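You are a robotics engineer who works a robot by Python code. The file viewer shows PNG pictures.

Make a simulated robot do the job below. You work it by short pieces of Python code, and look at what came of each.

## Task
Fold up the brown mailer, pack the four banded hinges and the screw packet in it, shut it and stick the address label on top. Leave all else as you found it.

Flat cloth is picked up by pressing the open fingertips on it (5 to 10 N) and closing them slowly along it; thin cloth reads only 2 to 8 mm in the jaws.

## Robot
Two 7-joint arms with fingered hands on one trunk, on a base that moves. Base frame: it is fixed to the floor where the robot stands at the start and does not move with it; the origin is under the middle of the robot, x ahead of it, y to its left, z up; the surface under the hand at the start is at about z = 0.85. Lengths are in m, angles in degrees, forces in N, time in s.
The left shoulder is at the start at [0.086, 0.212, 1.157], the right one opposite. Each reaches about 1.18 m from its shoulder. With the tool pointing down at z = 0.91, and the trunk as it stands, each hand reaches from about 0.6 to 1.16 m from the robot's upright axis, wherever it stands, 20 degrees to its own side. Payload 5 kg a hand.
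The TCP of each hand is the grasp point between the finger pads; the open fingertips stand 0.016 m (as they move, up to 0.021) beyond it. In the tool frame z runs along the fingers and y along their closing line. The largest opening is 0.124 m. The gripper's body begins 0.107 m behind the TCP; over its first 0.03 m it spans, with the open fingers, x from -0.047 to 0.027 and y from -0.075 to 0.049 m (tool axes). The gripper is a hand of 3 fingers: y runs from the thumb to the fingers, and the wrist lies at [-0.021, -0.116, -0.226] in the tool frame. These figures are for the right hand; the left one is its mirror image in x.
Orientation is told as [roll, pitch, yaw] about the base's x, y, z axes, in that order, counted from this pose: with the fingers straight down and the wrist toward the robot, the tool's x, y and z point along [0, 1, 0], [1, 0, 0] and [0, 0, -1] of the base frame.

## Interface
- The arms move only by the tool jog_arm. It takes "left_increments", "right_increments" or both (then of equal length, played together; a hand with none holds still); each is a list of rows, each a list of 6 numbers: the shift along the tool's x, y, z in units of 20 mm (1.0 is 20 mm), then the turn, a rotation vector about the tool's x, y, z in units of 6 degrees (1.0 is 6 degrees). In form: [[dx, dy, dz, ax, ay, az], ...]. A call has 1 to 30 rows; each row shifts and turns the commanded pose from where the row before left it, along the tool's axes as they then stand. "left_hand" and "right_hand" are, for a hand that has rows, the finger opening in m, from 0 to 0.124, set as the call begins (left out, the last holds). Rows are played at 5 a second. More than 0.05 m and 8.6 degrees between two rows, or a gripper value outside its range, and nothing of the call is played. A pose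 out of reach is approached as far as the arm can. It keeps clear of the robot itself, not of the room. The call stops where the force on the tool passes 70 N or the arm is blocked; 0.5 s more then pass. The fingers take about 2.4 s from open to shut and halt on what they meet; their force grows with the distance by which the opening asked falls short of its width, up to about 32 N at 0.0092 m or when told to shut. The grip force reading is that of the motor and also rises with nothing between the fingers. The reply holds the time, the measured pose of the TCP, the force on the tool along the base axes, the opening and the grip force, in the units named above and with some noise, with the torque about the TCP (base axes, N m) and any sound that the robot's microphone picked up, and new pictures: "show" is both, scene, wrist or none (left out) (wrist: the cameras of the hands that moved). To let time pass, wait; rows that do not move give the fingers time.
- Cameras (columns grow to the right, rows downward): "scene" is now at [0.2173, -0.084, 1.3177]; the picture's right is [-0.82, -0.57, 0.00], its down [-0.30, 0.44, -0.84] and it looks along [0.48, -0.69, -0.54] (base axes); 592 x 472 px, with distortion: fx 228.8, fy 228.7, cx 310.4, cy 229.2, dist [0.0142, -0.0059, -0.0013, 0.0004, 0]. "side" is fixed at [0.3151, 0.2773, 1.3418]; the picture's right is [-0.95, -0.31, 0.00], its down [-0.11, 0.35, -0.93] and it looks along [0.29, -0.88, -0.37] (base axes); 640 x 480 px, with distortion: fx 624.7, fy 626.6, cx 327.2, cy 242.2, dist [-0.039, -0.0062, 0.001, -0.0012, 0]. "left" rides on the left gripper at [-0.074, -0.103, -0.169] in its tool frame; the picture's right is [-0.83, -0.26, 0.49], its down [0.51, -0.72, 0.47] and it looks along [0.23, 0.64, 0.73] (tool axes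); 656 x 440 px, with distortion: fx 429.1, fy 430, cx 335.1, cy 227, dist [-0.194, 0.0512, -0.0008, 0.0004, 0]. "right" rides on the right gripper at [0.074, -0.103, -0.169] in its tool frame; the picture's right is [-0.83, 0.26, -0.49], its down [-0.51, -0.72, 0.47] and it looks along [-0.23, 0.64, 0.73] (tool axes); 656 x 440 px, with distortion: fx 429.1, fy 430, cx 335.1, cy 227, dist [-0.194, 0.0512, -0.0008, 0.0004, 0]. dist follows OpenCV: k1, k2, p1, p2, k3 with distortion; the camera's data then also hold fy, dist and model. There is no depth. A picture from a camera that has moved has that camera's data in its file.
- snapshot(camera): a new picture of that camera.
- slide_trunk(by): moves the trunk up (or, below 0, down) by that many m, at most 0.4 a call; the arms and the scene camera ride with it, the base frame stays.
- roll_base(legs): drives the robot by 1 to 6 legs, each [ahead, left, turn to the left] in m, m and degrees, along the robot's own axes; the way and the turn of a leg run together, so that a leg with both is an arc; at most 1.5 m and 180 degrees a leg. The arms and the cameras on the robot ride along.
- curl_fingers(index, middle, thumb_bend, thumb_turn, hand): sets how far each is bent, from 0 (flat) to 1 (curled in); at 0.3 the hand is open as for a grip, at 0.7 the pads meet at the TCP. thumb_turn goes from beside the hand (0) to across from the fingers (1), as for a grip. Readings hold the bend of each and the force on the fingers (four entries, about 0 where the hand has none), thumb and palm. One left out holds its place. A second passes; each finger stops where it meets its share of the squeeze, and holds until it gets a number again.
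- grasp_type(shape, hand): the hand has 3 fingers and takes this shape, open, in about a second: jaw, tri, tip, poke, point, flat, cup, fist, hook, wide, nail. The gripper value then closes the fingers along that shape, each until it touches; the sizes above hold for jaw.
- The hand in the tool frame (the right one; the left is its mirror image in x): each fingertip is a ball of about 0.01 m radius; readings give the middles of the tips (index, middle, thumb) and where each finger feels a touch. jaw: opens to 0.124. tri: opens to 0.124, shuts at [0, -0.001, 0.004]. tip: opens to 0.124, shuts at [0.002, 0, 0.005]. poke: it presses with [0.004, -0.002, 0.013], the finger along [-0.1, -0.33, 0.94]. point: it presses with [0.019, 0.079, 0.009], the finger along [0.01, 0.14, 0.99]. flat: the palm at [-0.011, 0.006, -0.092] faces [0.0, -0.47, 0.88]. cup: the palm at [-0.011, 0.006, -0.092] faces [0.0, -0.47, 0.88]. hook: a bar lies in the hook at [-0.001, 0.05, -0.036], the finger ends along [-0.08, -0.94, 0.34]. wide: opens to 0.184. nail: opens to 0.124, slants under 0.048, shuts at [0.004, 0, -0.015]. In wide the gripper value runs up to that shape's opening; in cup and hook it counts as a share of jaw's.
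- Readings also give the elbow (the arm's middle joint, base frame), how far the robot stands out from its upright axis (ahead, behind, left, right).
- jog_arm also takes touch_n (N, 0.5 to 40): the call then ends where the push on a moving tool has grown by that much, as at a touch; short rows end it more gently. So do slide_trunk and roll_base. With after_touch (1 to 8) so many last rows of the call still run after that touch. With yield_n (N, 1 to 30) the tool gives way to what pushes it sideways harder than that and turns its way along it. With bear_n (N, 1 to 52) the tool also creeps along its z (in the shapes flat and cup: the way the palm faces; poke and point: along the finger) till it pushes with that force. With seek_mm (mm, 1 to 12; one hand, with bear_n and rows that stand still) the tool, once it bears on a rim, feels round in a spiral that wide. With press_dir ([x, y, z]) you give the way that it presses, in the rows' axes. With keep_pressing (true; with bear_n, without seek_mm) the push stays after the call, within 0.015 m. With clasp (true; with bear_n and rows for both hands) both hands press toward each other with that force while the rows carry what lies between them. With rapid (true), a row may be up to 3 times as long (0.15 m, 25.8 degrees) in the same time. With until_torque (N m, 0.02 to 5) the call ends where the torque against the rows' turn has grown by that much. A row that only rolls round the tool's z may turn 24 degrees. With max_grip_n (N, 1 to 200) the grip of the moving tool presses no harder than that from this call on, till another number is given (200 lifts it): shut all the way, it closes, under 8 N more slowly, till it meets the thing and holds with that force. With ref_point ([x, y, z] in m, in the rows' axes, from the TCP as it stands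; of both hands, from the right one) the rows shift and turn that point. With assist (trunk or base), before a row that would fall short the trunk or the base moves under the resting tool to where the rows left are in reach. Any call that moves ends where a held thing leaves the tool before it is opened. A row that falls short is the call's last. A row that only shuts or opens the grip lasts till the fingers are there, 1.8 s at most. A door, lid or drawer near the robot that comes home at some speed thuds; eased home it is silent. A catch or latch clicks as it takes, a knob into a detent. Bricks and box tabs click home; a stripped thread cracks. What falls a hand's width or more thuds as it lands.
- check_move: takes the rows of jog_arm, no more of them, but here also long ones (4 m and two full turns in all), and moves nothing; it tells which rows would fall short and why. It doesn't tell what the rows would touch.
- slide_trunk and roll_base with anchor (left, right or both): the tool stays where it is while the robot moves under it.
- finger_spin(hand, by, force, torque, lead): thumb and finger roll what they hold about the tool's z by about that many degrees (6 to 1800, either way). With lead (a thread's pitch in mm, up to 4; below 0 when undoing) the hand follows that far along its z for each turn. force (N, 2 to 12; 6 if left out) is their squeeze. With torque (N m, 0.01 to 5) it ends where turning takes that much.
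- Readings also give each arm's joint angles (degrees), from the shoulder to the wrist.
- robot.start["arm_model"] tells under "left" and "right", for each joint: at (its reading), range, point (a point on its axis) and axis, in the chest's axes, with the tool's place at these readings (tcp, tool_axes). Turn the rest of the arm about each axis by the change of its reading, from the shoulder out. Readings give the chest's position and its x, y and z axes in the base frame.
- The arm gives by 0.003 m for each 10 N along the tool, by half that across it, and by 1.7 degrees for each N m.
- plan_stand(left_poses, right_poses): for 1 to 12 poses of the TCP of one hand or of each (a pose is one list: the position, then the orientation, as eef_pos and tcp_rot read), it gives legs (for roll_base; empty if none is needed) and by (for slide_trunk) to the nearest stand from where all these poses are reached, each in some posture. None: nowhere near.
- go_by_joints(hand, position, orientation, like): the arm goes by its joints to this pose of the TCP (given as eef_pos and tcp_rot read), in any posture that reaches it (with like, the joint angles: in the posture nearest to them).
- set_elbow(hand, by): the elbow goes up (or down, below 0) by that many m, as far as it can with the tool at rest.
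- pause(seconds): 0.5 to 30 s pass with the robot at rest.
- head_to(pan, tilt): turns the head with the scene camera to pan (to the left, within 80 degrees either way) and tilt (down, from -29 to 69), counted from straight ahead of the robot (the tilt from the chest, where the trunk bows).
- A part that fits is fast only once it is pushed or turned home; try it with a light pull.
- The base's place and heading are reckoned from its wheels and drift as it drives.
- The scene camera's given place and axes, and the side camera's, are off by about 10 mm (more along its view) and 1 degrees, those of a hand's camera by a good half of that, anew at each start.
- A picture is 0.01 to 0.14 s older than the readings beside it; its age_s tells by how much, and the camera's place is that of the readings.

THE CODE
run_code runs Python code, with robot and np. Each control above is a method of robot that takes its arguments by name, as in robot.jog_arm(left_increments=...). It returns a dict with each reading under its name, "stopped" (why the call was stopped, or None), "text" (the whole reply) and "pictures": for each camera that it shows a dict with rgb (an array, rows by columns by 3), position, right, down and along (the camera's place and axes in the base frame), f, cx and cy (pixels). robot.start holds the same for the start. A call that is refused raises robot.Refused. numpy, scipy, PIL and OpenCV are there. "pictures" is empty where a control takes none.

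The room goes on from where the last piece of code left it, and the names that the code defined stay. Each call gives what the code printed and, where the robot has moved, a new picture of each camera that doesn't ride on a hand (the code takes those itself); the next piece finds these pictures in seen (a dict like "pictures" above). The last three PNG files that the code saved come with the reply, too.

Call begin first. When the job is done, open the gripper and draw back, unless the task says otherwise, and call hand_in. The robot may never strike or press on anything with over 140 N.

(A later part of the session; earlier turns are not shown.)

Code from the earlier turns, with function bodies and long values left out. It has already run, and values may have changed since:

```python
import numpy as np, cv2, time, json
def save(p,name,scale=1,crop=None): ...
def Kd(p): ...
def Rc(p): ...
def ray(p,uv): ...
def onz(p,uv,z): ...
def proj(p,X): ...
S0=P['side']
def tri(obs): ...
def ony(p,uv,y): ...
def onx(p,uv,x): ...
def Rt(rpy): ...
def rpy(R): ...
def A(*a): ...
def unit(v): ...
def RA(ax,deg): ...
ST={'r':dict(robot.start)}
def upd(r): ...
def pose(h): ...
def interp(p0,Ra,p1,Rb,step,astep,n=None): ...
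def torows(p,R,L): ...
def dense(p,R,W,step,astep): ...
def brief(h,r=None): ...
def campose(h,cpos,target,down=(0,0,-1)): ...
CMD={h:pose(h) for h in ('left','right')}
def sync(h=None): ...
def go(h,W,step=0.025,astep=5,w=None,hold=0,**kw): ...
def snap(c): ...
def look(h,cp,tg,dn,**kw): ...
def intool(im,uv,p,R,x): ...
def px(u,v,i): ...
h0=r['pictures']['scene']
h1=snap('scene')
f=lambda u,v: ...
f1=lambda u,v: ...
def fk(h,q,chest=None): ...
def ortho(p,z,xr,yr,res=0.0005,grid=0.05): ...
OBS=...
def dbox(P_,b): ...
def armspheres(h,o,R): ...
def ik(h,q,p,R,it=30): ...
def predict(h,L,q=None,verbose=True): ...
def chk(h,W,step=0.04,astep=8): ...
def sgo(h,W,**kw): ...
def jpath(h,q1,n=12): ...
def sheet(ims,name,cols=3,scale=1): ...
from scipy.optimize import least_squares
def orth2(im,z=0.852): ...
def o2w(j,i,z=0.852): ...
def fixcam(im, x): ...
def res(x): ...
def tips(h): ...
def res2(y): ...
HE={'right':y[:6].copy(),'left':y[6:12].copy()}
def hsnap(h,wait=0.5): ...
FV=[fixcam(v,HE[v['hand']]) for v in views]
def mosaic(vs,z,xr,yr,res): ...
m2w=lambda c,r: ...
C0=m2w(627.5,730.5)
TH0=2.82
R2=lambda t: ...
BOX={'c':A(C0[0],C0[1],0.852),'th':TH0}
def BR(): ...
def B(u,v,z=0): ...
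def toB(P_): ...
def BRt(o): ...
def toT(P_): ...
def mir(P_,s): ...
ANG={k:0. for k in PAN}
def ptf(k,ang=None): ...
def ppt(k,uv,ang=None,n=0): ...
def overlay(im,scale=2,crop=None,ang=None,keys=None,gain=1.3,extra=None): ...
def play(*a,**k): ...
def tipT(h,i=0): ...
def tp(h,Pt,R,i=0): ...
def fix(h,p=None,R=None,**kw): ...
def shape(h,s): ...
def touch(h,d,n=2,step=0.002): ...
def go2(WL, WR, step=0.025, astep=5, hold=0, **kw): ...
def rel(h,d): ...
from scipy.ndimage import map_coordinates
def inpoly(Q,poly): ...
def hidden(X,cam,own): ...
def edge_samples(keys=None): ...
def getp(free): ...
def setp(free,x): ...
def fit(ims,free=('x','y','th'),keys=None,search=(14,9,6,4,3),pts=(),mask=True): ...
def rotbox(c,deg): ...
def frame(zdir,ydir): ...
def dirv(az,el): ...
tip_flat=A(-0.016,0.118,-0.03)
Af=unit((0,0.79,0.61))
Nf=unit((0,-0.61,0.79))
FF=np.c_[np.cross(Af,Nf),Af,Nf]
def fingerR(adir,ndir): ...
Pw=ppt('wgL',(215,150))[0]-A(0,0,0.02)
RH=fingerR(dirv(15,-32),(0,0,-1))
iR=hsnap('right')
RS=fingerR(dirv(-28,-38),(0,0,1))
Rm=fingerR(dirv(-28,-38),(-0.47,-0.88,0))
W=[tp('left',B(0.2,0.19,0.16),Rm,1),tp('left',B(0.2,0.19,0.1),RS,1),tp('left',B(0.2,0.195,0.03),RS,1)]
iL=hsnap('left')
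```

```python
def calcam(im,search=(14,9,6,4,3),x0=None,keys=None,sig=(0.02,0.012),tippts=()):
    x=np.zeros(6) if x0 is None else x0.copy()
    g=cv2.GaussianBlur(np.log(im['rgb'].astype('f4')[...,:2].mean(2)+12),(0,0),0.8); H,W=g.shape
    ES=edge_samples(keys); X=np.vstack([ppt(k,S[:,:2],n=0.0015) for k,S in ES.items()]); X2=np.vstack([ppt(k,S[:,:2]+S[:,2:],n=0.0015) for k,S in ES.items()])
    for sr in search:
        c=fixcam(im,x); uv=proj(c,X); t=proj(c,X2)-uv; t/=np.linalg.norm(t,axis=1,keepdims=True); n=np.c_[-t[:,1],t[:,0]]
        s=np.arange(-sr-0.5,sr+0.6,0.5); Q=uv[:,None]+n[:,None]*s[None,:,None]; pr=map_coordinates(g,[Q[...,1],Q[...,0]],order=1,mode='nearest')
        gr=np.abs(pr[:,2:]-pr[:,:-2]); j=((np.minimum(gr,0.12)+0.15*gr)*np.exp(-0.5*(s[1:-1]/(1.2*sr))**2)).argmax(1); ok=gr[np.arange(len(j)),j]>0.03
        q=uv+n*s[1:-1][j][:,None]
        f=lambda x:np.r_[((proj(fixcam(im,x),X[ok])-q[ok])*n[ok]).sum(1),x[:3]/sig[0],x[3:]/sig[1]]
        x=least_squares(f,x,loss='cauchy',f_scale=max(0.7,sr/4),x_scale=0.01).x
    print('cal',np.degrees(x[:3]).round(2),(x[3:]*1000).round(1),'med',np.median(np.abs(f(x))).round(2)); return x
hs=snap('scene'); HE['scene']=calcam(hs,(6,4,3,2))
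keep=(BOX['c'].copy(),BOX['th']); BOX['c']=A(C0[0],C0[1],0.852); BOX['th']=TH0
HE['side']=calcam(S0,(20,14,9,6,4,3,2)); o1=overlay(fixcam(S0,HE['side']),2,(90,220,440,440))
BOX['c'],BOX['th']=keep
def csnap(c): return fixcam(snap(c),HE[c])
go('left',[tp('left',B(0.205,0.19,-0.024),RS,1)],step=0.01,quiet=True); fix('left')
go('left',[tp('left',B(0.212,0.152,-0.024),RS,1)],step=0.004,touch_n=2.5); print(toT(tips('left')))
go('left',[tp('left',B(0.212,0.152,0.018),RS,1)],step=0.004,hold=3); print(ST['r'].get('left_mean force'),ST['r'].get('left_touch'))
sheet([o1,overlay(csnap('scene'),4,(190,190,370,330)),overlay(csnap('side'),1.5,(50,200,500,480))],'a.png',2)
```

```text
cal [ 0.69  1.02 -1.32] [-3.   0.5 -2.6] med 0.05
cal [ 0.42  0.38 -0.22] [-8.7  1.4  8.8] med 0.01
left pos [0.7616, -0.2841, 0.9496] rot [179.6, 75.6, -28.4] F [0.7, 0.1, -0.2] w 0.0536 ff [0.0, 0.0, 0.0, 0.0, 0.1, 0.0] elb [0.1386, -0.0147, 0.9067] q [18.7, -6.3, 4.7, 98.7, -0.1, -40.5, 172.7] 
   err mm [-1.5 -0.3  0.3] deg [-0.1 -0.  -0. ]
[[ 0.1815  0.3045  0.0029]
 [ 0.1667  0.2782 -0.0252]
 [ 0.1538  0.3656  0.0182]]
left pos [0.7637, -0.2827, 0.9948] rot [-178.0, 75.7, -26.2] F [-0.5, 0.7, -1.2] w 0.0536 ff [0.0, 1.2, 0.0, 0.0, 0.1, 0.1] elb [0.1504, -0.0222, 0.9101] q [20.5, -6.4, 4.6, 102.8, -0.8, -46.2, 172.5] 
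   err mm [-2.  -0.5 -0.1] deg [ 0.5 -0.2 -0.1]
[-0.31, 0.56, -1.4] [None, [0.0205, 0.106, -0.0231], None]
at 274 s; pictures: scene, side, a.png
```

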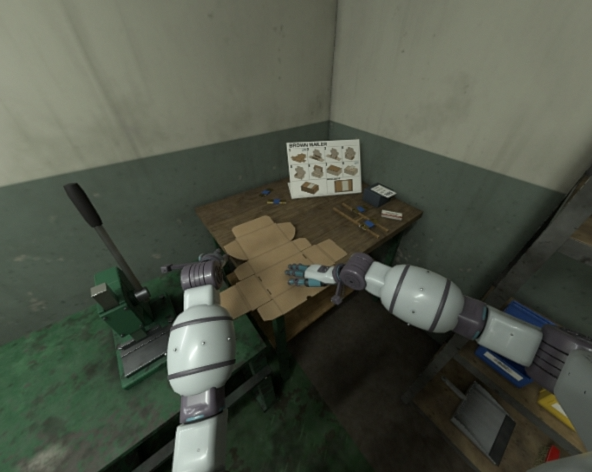

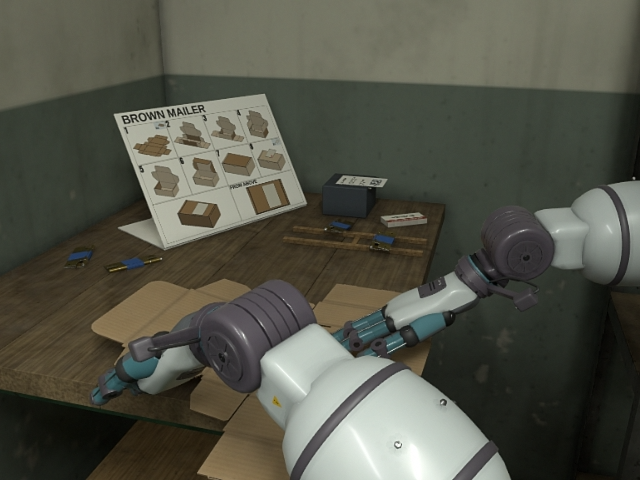

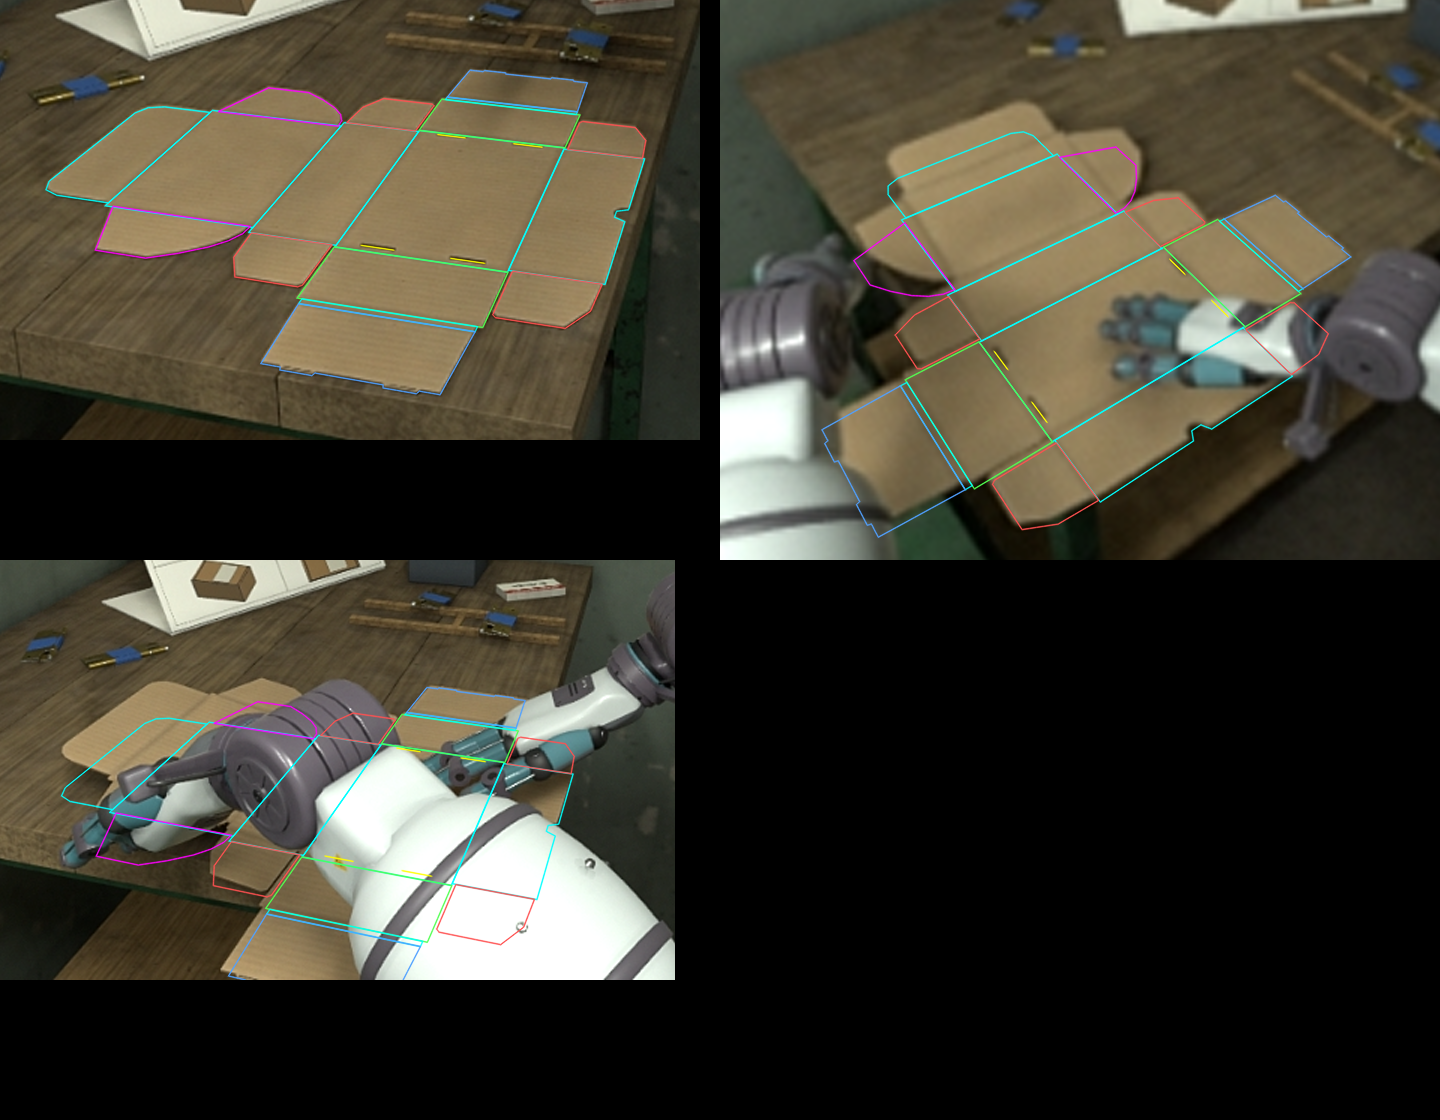

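```python
def Z2(im,crop,s,**k): return overlay(im,s,crop,**k)
hs=csnap('scene'); ss=csnap('side'); ANG['back']=10
fit([hs,ss],free=('back','lid','wgL'),keys=('tuck','wgR','wgL','lid'),search=(6,4,3))
go('right',[rel('right',(0,0,-0.003))],hold=3)
RS2=fingerR(dirv(-42,-32),(0,0,1))
W=[tp('left',B(0.208,0.125,0.022),RS,1),tp('left',B(0.2,0.11,0.045),RS2,1)]
sgo('left',W,step=0.004,astep=2,hold=3); print(ST['r'].get('left_mean force'),ST['r'].get('left_touch'),ST['r']['right_finger forces'])
hs=csnap('scene'); ss=csnap('side'); ANG['back']=22
fit([hs,ss],free=('back','lid','wgL'),keys=('tuck','wgR','wgL','lid'),search=(12,8,6,4,3))
sheet([overlay(hs,4,(190,170,370,320)),overlay(ss,1.5,(50,100,500,480))],'a.png',2)
```

```text
fit n 182 med 0.48 {'back': 14.3, 'lid': -5.6, 'wgL': -0.5} inT [-45.9 135.1]
right pos [0.4507, -0.4987, 0.8193] rot [-0.3, -6.8, 14.9] F [1.9, -0.4, 6.1] w 0.0 ff [0.1, 5.1, 0.0, 0.0, 0.1, 0.0] elb [-0.1004, -0.6725, 1.0881] q [44.4, 45.6, -59.4, 102.6, 47.5, -41.7, 6.9] 
   err mm [-1.1  0.1  1.7] deg [-0.3 -0.5 -0. ]
  pred left clear (0.062, 'cam', 'press') ikerr 0.0001 q [ 20.   3.  -1. 103.  20. -42. 164.] elb [0.19 0.05 0.91]
left pos [0.7496, -0.3162, 1.021] rot [-178.2, 70.0, -40.3] F [0.3, 0.7, -1.2] w 0.0536 ff [0.0, 1.9, 0.1, 0.0, 0.1, 0.0] elb [0.196, 0.0641, 0.9117] q [20.6, 5.7, -3.0, 102.7, 19.2, -41.4, 167.4] 
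   err mm [-1.6  0.7 -0.9] deg [ 0.7 -0.2  0. ]
[1.04, 1.36, -1.17] [None, [0.0218, 0.115, -0.0201], None] [0.0, 5.4, 0.1, 0.0, 0.0, 0.0]
fit n 198 med 1.01 {'back': 36.3, 'lid': -30.7, 'wgL': 6.0} inT [-45.9 135.1]
at 279 s; pictures: scene, side, a.png
```

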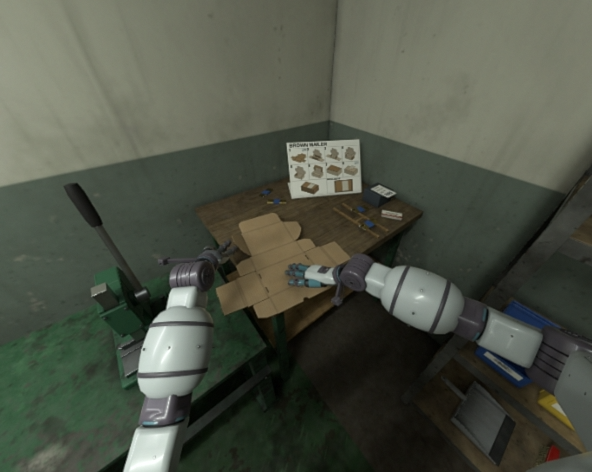

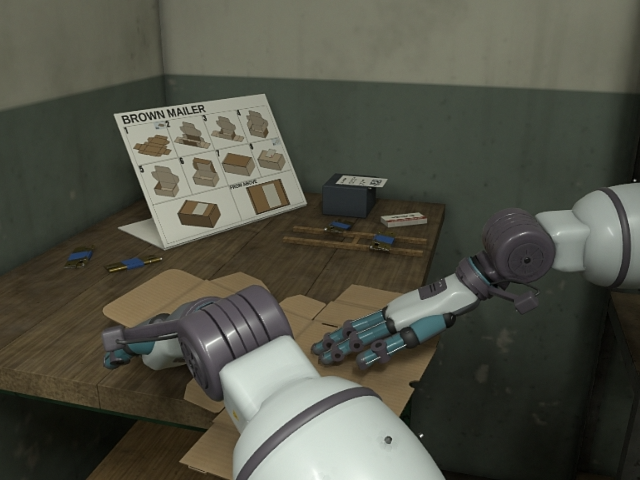

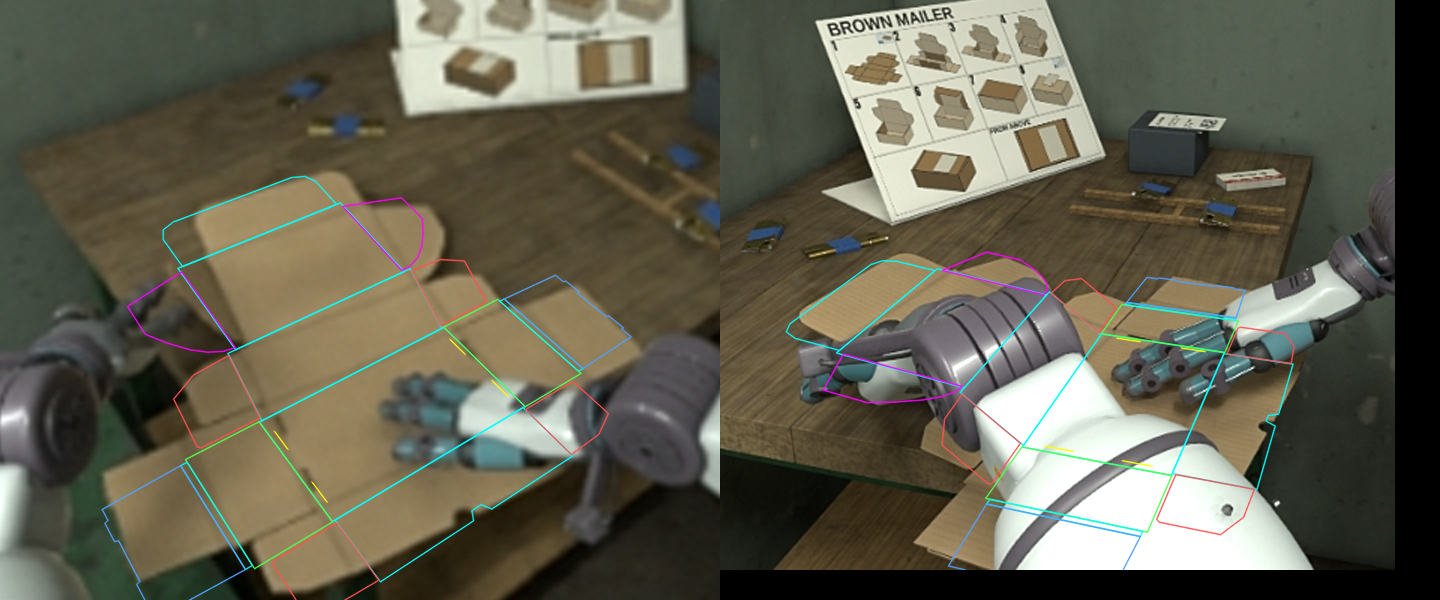

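```python
iR=hsnap('right'); rotbox(tips('right')[1],-8); ANG.update(back=20,lid=0,wgL=50)
fit([hs,ss,iR],free=('x','y','th'),keys=('base','front','efL','owL','iwL','owR','iwR','efR'),search=(12,8,6,4,3))
fit([hs,ss,iR],free=('back','lid'),keys=('tuck','wgR','lid','ebR','ebL'),search=(12,8,6,4,3))
iL=hsnap('left')
sheet([overlay(hs,4,(190,170,370,320)),overlay(ss,1.5,(50,100,500,480)),overlay(iR,1.1),overlay(iL,1.1)],'a.png',2)
```

```text
fit n 415 med 0.49 {'x': 566.1, 'y': -463.6, 'th': -6.5} inT [-42.2 132.4]
fit n 253 med 0.02 {'back': 10.4, 'lid': 1.3} inT [-42.2 132.4]
at 280 s; pictures: scene, side, a.png
```

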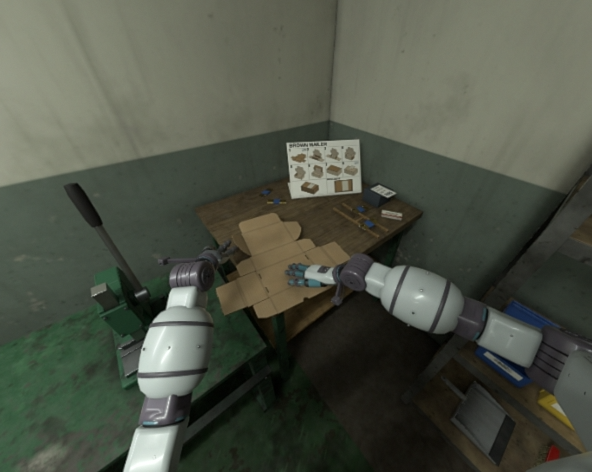

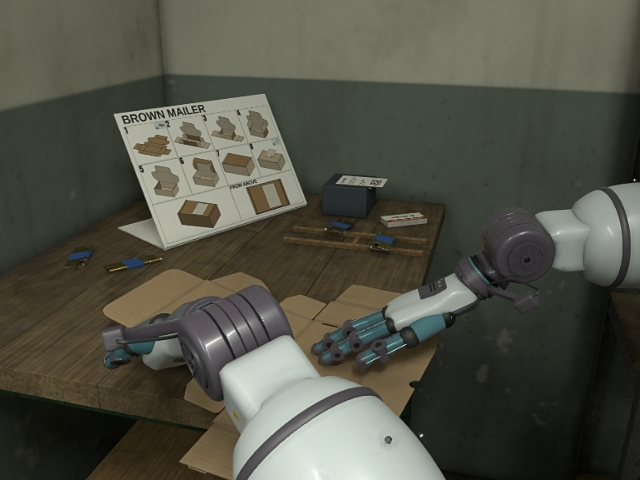

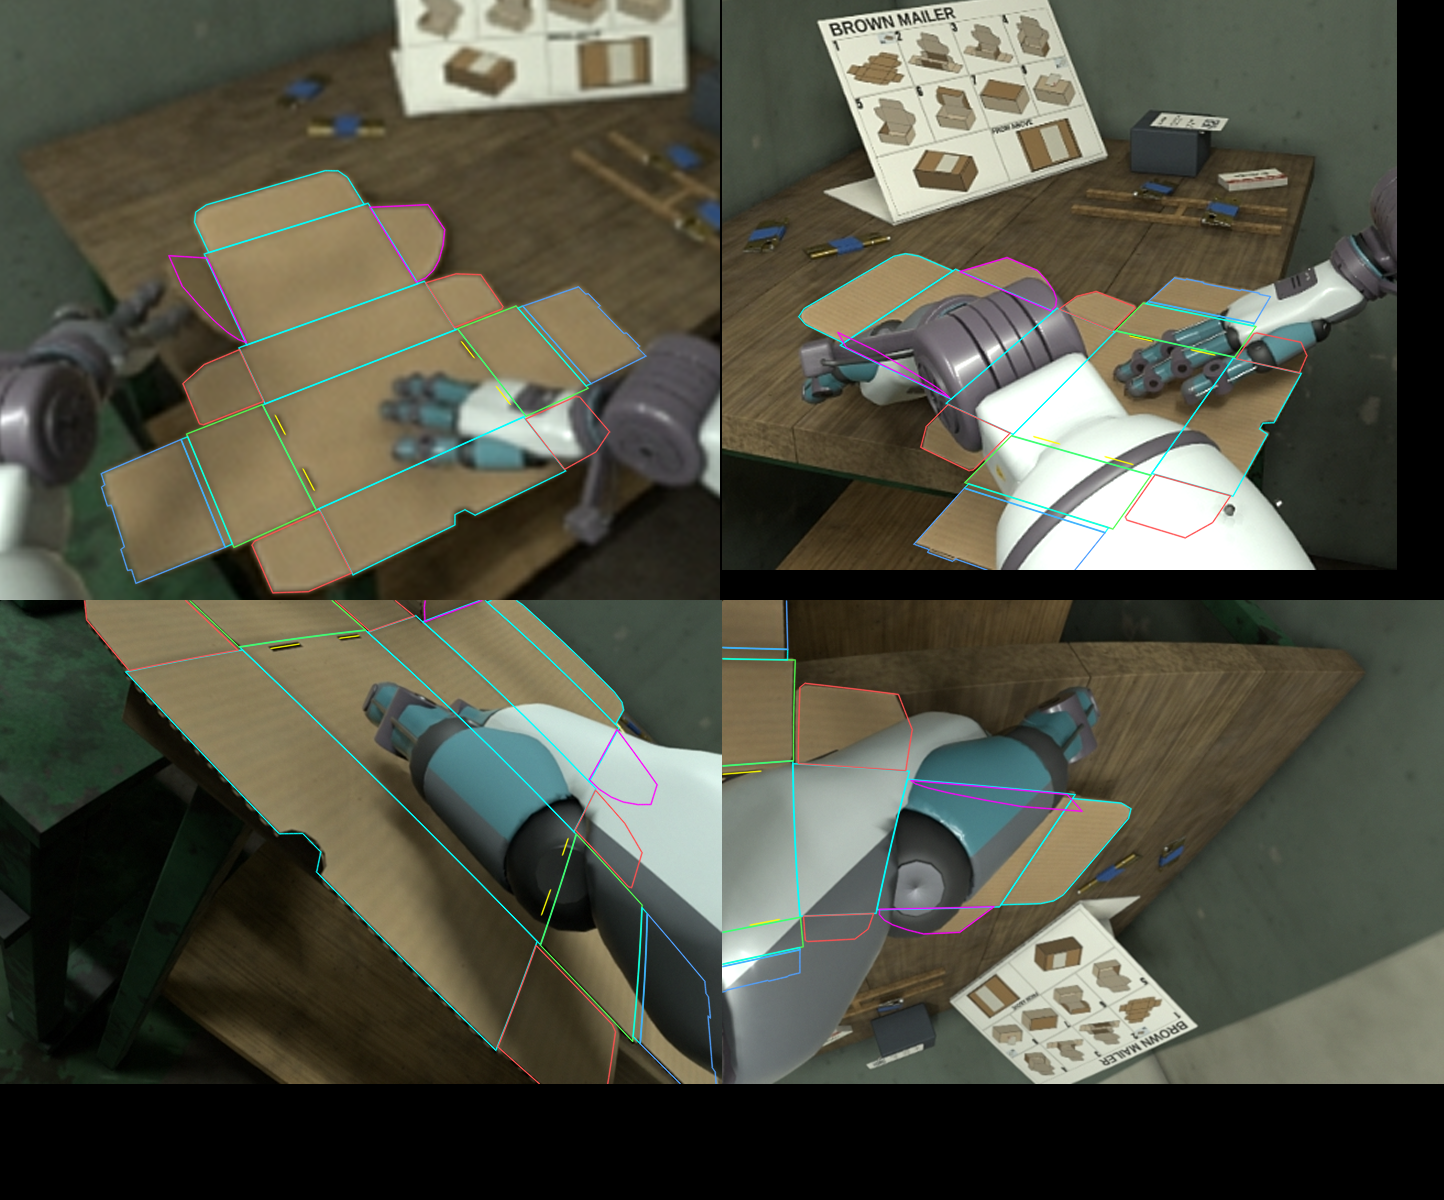

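```python
def st(free=None,keys=None,cams=('scene','side','left','right'),search=(12,8,6,4,3),show=True,**k):
    I={c:(hsnap(c,0) if c in ('left','right') else csnap(c)) for c in cams}
    if free: fit(list(I.values()),free=free,keys=keys,search=search,**k)
    globals()['IM']=I
    if show: view()
    return I
def view(name='a.png',keys=None,raw=False):
    T=[]
    for c,im in IM.items():
        kk=[] if raw else keys
        if c=='scene':
            u,v=proj(im,B(0.03,0,0.07))[0]; T.append(overlay(im,4,(int(u)-90,int(v)-65,int(u)+90,int(v)+65),keys=kk))
        elif c=='side':
            u,v=proj(im,B(0.03,0,0.07))[0]; u=int(np.clip(u,200,440)); v=int(np.clip(v,145,335)); T.append(overlay(im,1.8,(u-200,v-145,u+200,v+145),keys=kk))
        else: T.append(overlay(im,1.1,keys=kk))
    sheet(T,name,2)
fit([hs],free=('wgL',),keys=('wgL',),search=(4,3)); print(toB(tips('left')))
go('left',[tp('left',B(0.2,0.185,0.04),RS2,1)],step=0.005,hold=3)
ANG.update(back=3,lid=0,wgL=30)
st(('back','wgL'),keys=('wgL','tuck','wgR','lid','ebL'))
```

```text
fit n 40 med 0.13 {'wgL': 40.0} inT [-42.2 132.4]
[[0.1937 0.1634 0.0746]
 [0.1788 0.1404 0.0433]
 [0.17   0.2272 0.0851]]
left pos [0.7759, -0.2725, 1.0173] rot [-179.0, 69.9, -41.2] F [1.4, -0.3, 0.7] w 0.0536 ff [0.0, 0.0, 0.0, 0.0, 0.0, 0.1] elb [0.2168, 0.1004, 0.9147] q [20.4, 10.6, -1.3, 101.5, 25.8, -40.3, 165.8] 
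   err mm [ 0.1  0.2 -0.2] deg [ 0.4 -0.1 -0.1]
fit n 250 med 0.44 {'back': 0.5, 'wgL': 23.8} inT [-42.2 132.4]
at 283 s; pictures: scene, side, a.png
```

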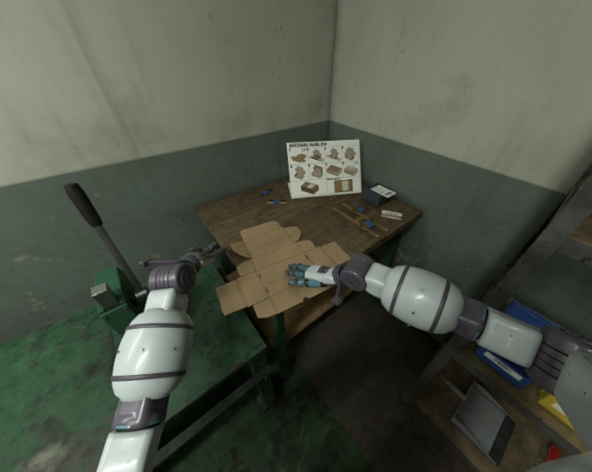

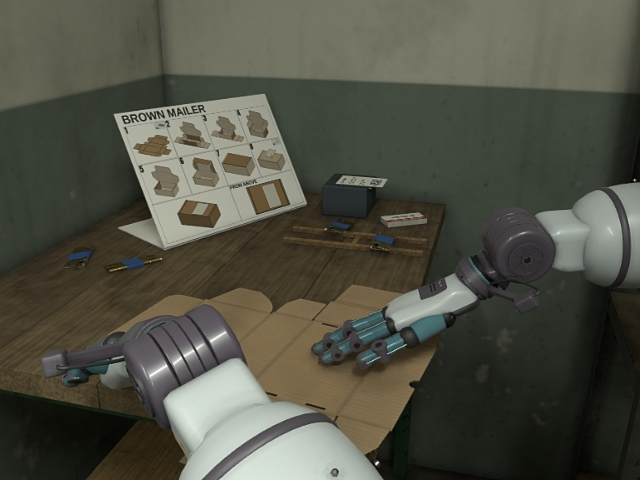

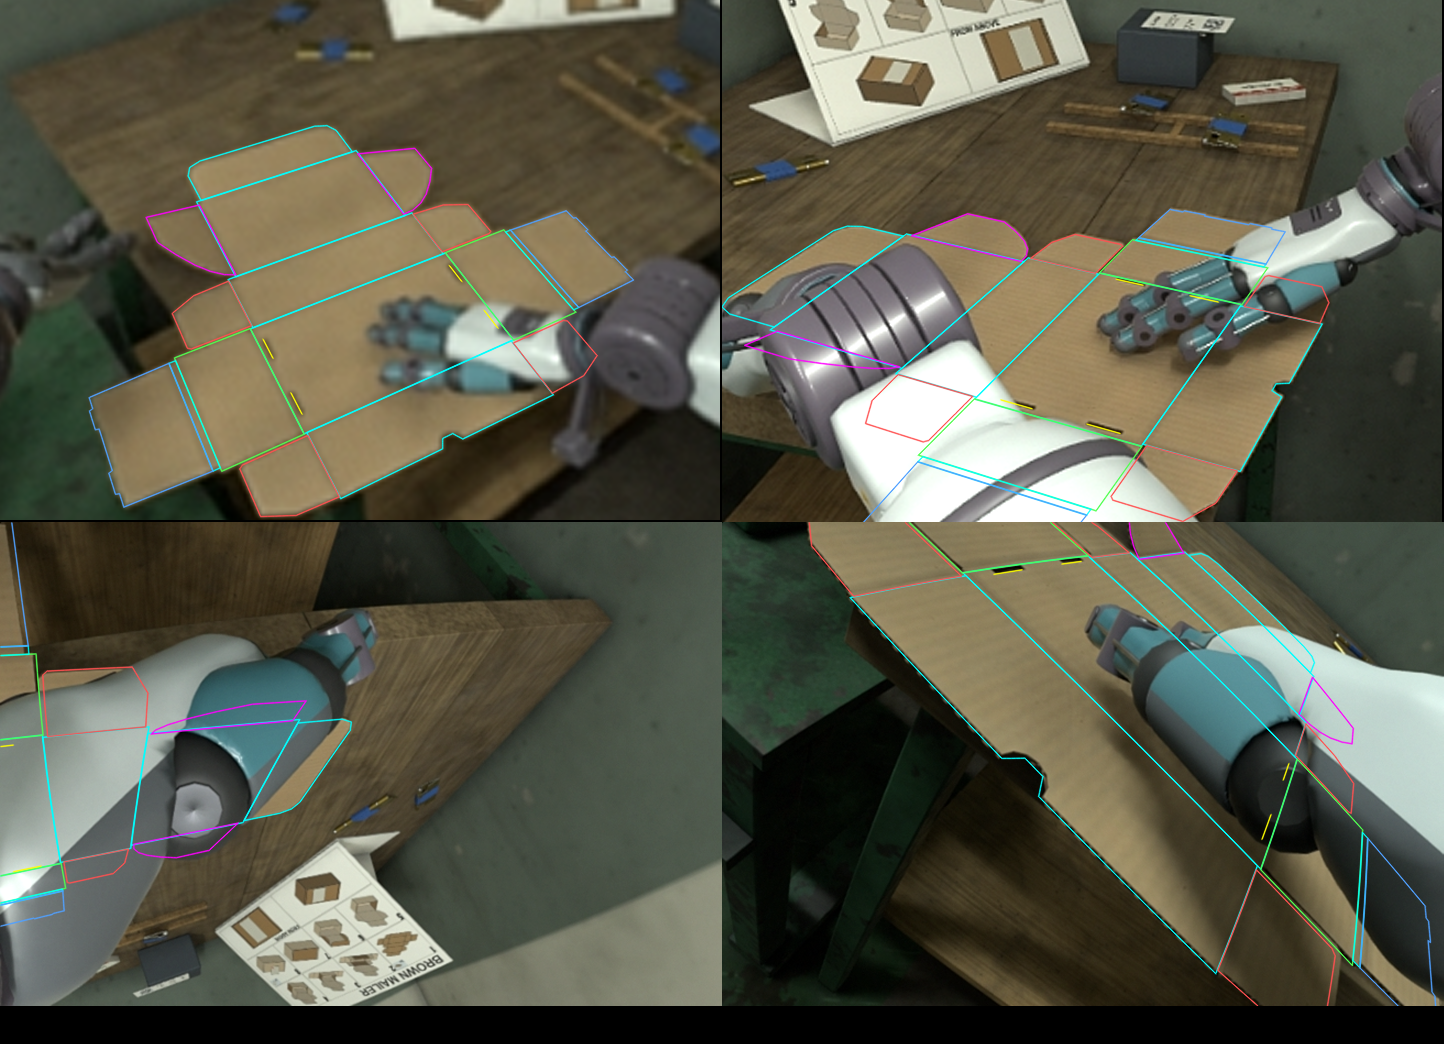

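```python
def boxlines(im,b,s,a,col=(255,255,0)):
    import itertools
    C=A(list(itertools.product(*zip(*b))))
    for i in range(8):
        for j in range(i):
            if (C[i]!=C[j]).sum()==1:
                uv=(proj(im,np.linspace(C[i],C[j],8))+.5)*s
                cv2.polylines(a,[uv.astype('i4')],False,col,1)
hs=IM['scene']; hs2=fixcam(hs0:=robot.start['pictures']['scene'],np.zeros(6))
print('lever top',tri([(h1,(313,186)),(hs,(69,185))]))
print('hub end',tri([(h0,f(479,386)) if False else (h0,(479/1.5,386/1.5)),(h1,((1361-888)/1.5,428/1.5)),(hs,(149,292))]))
T=[]
for im,cr in ((h0,(230,140,350,360)),(hs,(50,170,210,390)),(FV[3],(120,0,360,140)),(FV[4],(230,10,520,190))):
    s=3 if im is h0 or im is hs else 2.5
    a=overlay(im,s,keys=[],gain=1.7)
    for b in (((0.645,0.015,0.7),(0.86,0.10,0.98)),((0.645,0.03,0.9),(0.68,0.07,1.04)),((0.66,-0.035,0.90),(0.72,0.02,0.96))): boxlines(im,b,s,a)
    T.append(a[int(cr[1]*s):int(cr[3]*s),int(cr[0]*s):int(cr[2]*s)])
sheet(T,'a.png',4,0.7)
```

```text
lever top (array([ 0.8045, -0.0077,  1.2504]), [array([ 0.3, -1.1]), array([0.3, 1.4])])
hub end (array([ 0.7543, -0.0236,  0.8626]), [array([-0.5,  1.4]), array([ 1.5, -1.8]), array([-1.1,  1.3])])
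at 283 s; pictures: none, as the robot has not moved
```

View /workdir/runs/start0/a.png

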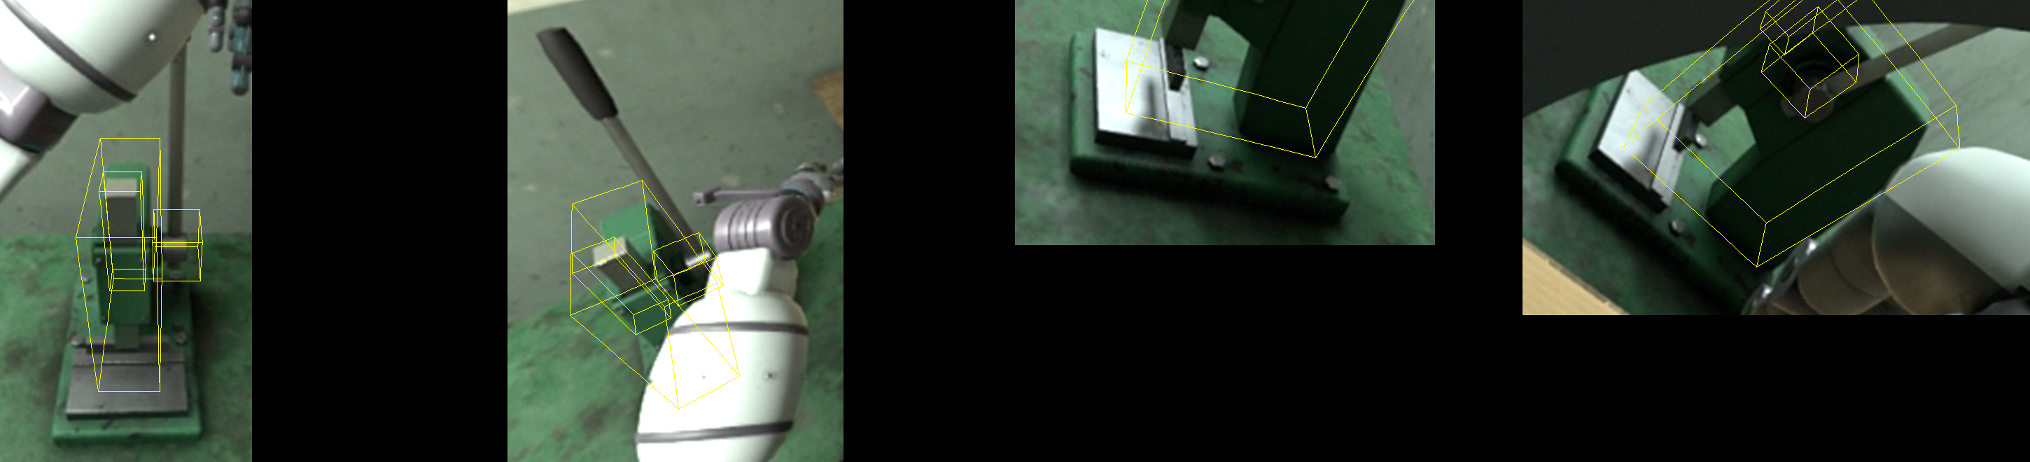

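```python
OBS['press']=((0.635,0.01,0.6),(0.89,0.11,0.985)); OBS['ram']=((0.64,0.025,0.9),(0.69,0.075,1.045)); OBS['lever']=((0.69,-0.035,0.84),(0.88,0.02,1.27))
for i in range(2):
    go('right',[rel('right',(0,0,-0.004))],step=0.002,hold=3); print(ST['r']['right_mean force'])
def about(pR,c,ax,deg):
    Q=RA(ax,deg); return (c+Q@(pR[0]-c),Q@pR[1])
tj=A(0.0152,0.0711,0.0058)
for az,el in ((-60,-8),(-70,-8),(-80,-8)):
    Rj=frame(dirv(az,el),(0,0,-1))
    p0=tp('left',B(0.21,0.19,0.012),Rj,tj); p1=tp('left',B(0.21,0.08,0.012),Rj,tj)
    arc=[about(p1,B(0.0673,0,0),BR()@A(0,-1,0),a) for a in range(10,111,10)]
    print(az); b,e,q,_=predict('left',dense(*CMD['left'],[p0,p1],0.03,8)); predict('left',arc,q)
```

```text
right pos [0.4531, -0.4986, 0.8172] rot [-0.4, -7.6, 15.0] F [-1.3, -1.0, 6.6] w 0.0 ff [0.1, 7.2, 0.0, 0.0, 0.1, 0.0] elb [-0.1048, -0.6738, 1.0865] q [44.0, 45.6, -59.3, 102.3, 47.3, -40.6, 6.6] 
   err mm [1.3 0.2 3.6] deg [-0.2 -1.3  0. ]
[-1.93, -1.04, 7.76]
right pos [0.4526, -0.4986, 0.8168] rot [-0.5, -8.1, 15.2] F [-0.1, -0.5, 10.4] w 0.0 ff [0.0, 10.2, 0.0, 0.0, 0.1, 0.1] elb [-0.1068, -0.6707, 1.087] q [43.7, 45.6, -59.3, 102.1, 47.1, -39.8, 6.4] 
   err mm [0.8 0.2 7.2] deg [-0.1 -1.8  0.2]
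[-0.04, -1.02, 9.79]
-60
  pred left clear (0.004, 'fore', 'ram') ikerr 0.0000 q [ 40.  14. -17.  80.  35. -63. 161.] elb [0.35 0.05 0.99]
  pred left clear (0.041, 'wrist', 'table') ikerr 0.0001 q [ 10.  -5.  -2.  80. -26.  53. 129.] elb [0.08 0.02 0.89]
-70
  pred left clear (-0.031, 'fore', 'ram') ikerr 0.0000 q [ 44.  19. -21.  76.  48. -63. 151.] elb [0.38 0.07 1.01]
  pred left clear (0.055, 'fore', 'lever') ikerr 0.0002 q [  8.   1.  -9.  87. -22.  41. 121.] elb [0.08 0.08 0.89]
-80
  pred left clear (-0.05, 'fore', 'ram') ikerr 0.0000 q [ 48.  21. -25.  70.  60. -64. 139.] elb [0.41 0.08 1.04]
  pred left clear (0.022, 'fore', 'lever') ikerr 0.0001 q [  6.   6. -13.  93. -19.  30. 114.] elb [0.09 0.12 0.89]
at 286 s; pictures: scene, side
```

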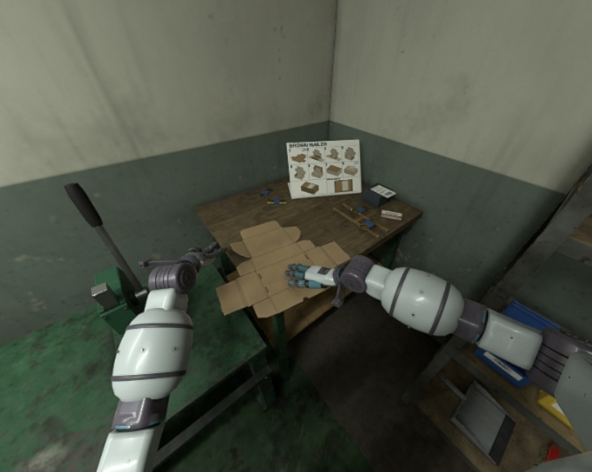

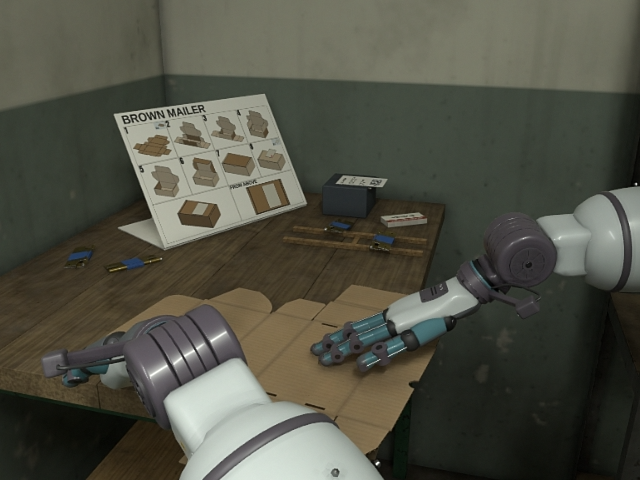

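```python
go('right',[rel('right',(0,0,-0.005))],step=0.002,hold=3,quiet=True); print(ST['r']['right_mean force'])
go('left',[rel('left',(-0.02,0,0.02))],quiet=True)
shape('left','jaw')
Ra=frame(dirv(-46,-8),(0,0,-1)); Rb=frame(dirv(-58,-8),(0,0,-1))
sgo('left',[tp('left',B(0.205,0.182,0.03),Ra,1),tp('left',B(0.205,0.182,0.012),Ra,1)],step=0.015,hold=1); fix('left'); print(toB(tips('left')),toT(tips('left')))
W=[tp('left',B(0.22,0.145,0.012),Ra,1)]
sgo('left',W,step=0.004,touch_n=5); print(toB(tips('left')),ST['r'].get('left_touch'))
print(chk('left',[tp('left',B(0.23,0.08,0.012),Rb,1)]))
st(('x','y','th','back','wgL'),search=(6,4,3))
```

```text
[0.8, -1.03, 14.25]
left jaw [[-0.0093, 0.0709, 0.0043], [0.0148, 0.0714, 0.005], [-0.0014, -0.072, 0.002]]
  pred left clear (0.041, 'cam', 'lever') ikerr 0.0000 q [ 31.  13.  -6.  91.  23. -67. 169.] elb [0.29 0.07 0.95]
left pos [0.8047, -0.2981, 0.9346] rot [-2.0, 82.2, 131.7] F [-0.6, 1.0, 0.2] w 0.1194 ff [0.1, 0.1, 0.0, 0.1, 0.0, 0.0] elb [0.2953, 0.0717, 0.9508] q [31.4, 12.7, -6.0, 90.9, 23.3, -67.0, 168.8] 
   err mm [ 0.3  1.  -0.8] deg [ 0.  -0.3 -0.3]
[[0.2185 0.199  0.0132]
 [0.2022 0.1804 0.0125]
 [0.2273 0.1799 0.1568]] [[0.2056 0.2936 0.0152]
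 [0.1865 0.2778 0.0145]
 [0.2112 0.2733 0.1588]]
  pred left clear (0.07, 'fore', 'press') ikerr 0.0000 q [ 35.  10.  -8.  86.  21. -66. 170.] elb [0.31 0.04 0.96]
left pos [0.8143, -0.338, 0.937] rot [-2.2, 81.4, 132.0] F [-0.7, 1.5, 3.0] w 0.1169 ff [0.1, 4.7, 0.0, 0.0, 0.0, 0.0] elb [0.3097, 0.0392, 0.9609] q [35.2, 10.3, -8.1, 86.5, 20.4, -66.9, 170.5] 
   err mm [-2.3  0.2  1.5] deg [0.7 0.2 0.2]
[[0.2337 0.1642 0.0143]
 [0.218  0.1444 0.0129]
 [0.243  0.1442 0.1577]] [None, [0.0157, 0.0898, -0.0116], None]
  pred left clear (0.078, 'fore', 'lever') ikerr 0.0000 q [ 41.  10. -11.  77.  31. -64. 158.] elb [0.34 0.02 0.99]
True
fit n 786 med 0.49 {'x': 566.4, 'y': -463.6, 'th': -6.3, 'back': 0.3, 'wgL': 29.4} inT [-41.9 132.3]
at 297 s; pictures: scene, side, a.png
```

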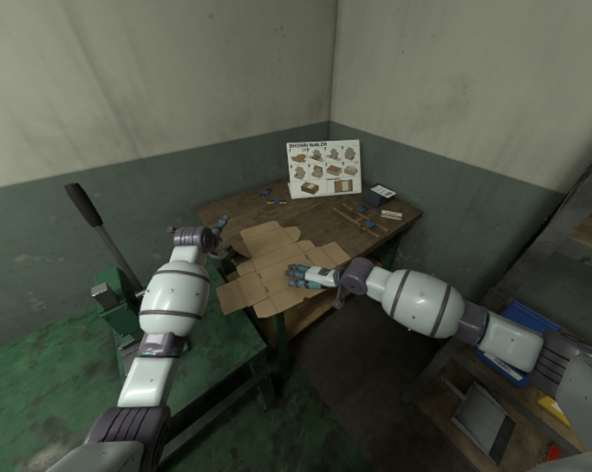

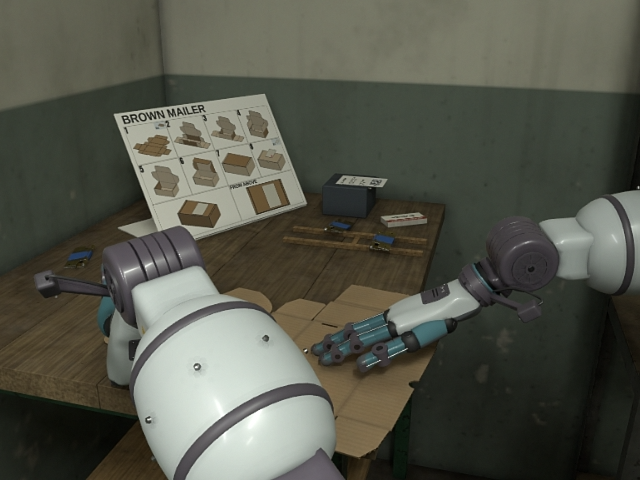

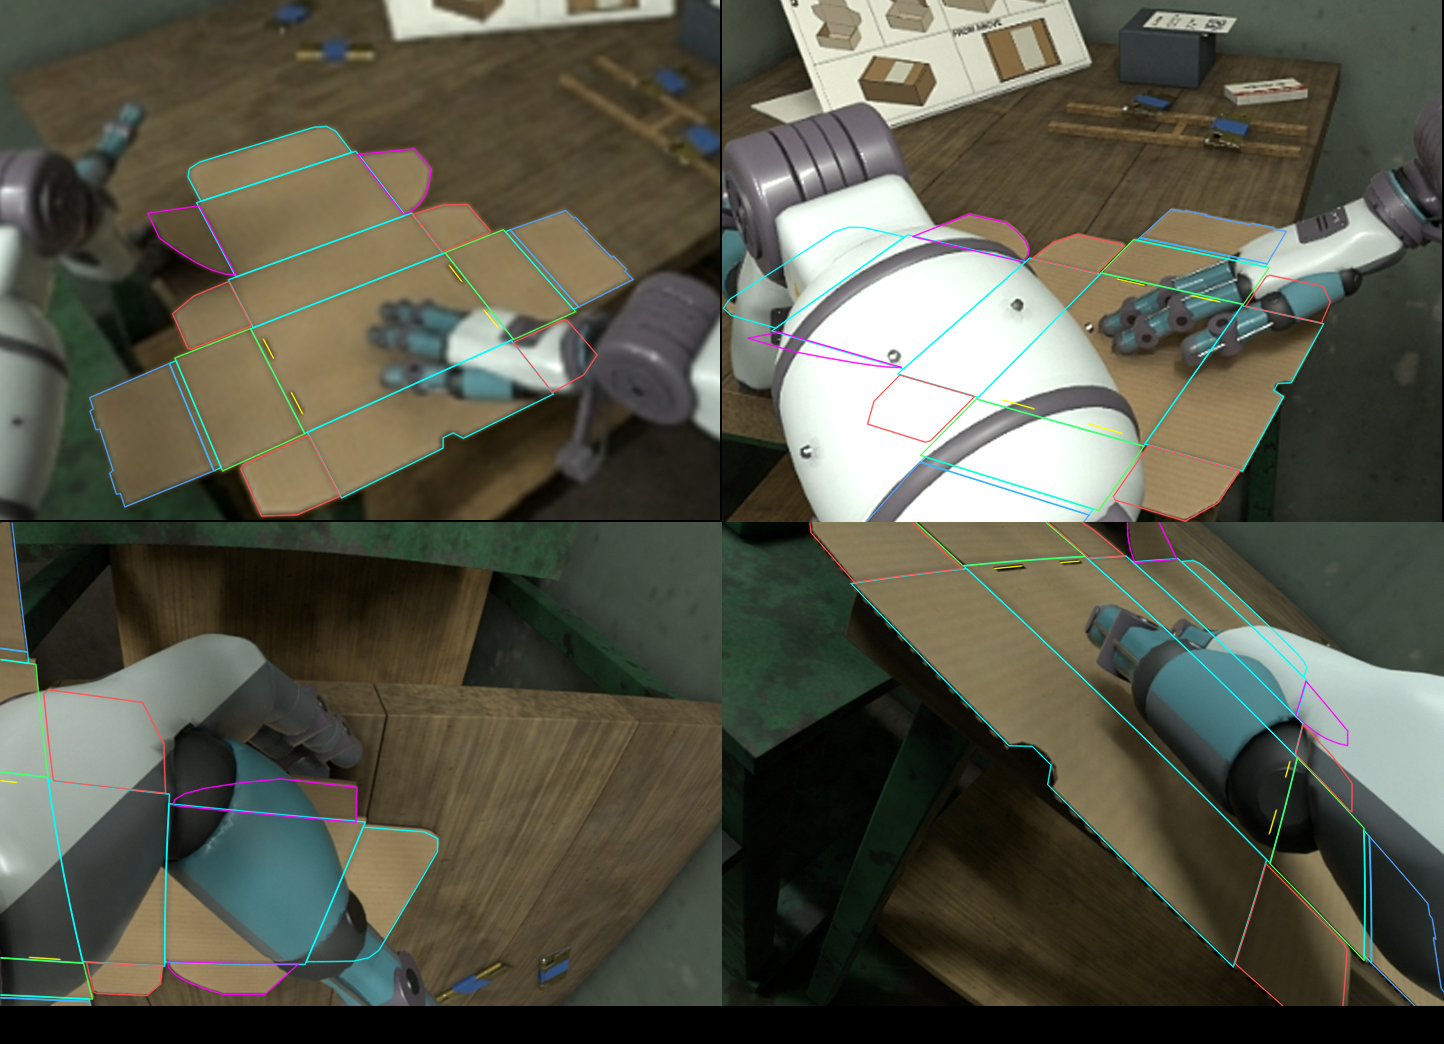

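```python
go('left',[tp('left',B(0.22,0.145,0.0155),Ra,1)],hold=1)
Rab=frame(dirv(-52,-9),(0,0,-1)); Rb=frame(dirv(-58,-9),(0,0,-1))
go('left',[tp('left',B(0.225,0.112,0.0155),Rab,1)],step=0.003,astep=1,hold=2); print(toB(tips('left'))[1],ST['r'].get('left_touch'))
ANG.update(back=6,wgL=35); st(('x','y','th','back','wgL'),search=(6,4,3),cams=('scene','left'))
```

```text
left pos [0.8138, -0.337, 0.9412] rot [0.4, 81.6, 134.5] F [-0.8, -0.2, -0.5] w 0.122 ff [0.0, 0.5, 0.0, 0.0, 0.0, 0.1] elb [0.3094, 0.0408, 0.9611] q [35.1, 10.4, -7.8, 86.9, 20.9, -67.1, 170.5] 
   err mm [-2.3 -0.7  1.6] deg [0.2 0.3 0.1]
left pos [0.8192, -0.3761, 0.9406] rot [0.2, 80.4, 128.4] F [0.4, 2.0, -1.1] w 0.1219 ff [0.2, 1.2, 0.1, 0.0, 0.1, 0.1] elb [0.3317, 0.0231, 0.9749] q [39.0, 9.7, -9.4, 81.7, 24.8, -67.5, 164.9] 
   err mm [-0.4 -2.7 -0.4] deg [0.5 0.4 0.2]
[0.2257 0.1091 0.0169] [None, [0.0191, 0.0641, 0.0061], None]
fit n 419 med 0.17 {'x': 565.5, 'y': -463.6, 'th': -6.2, 'back': 9.0, 'wgL': 29.1} inT [-42.8 132.4]
at 304 s; pictures: scene, side, a.png
```

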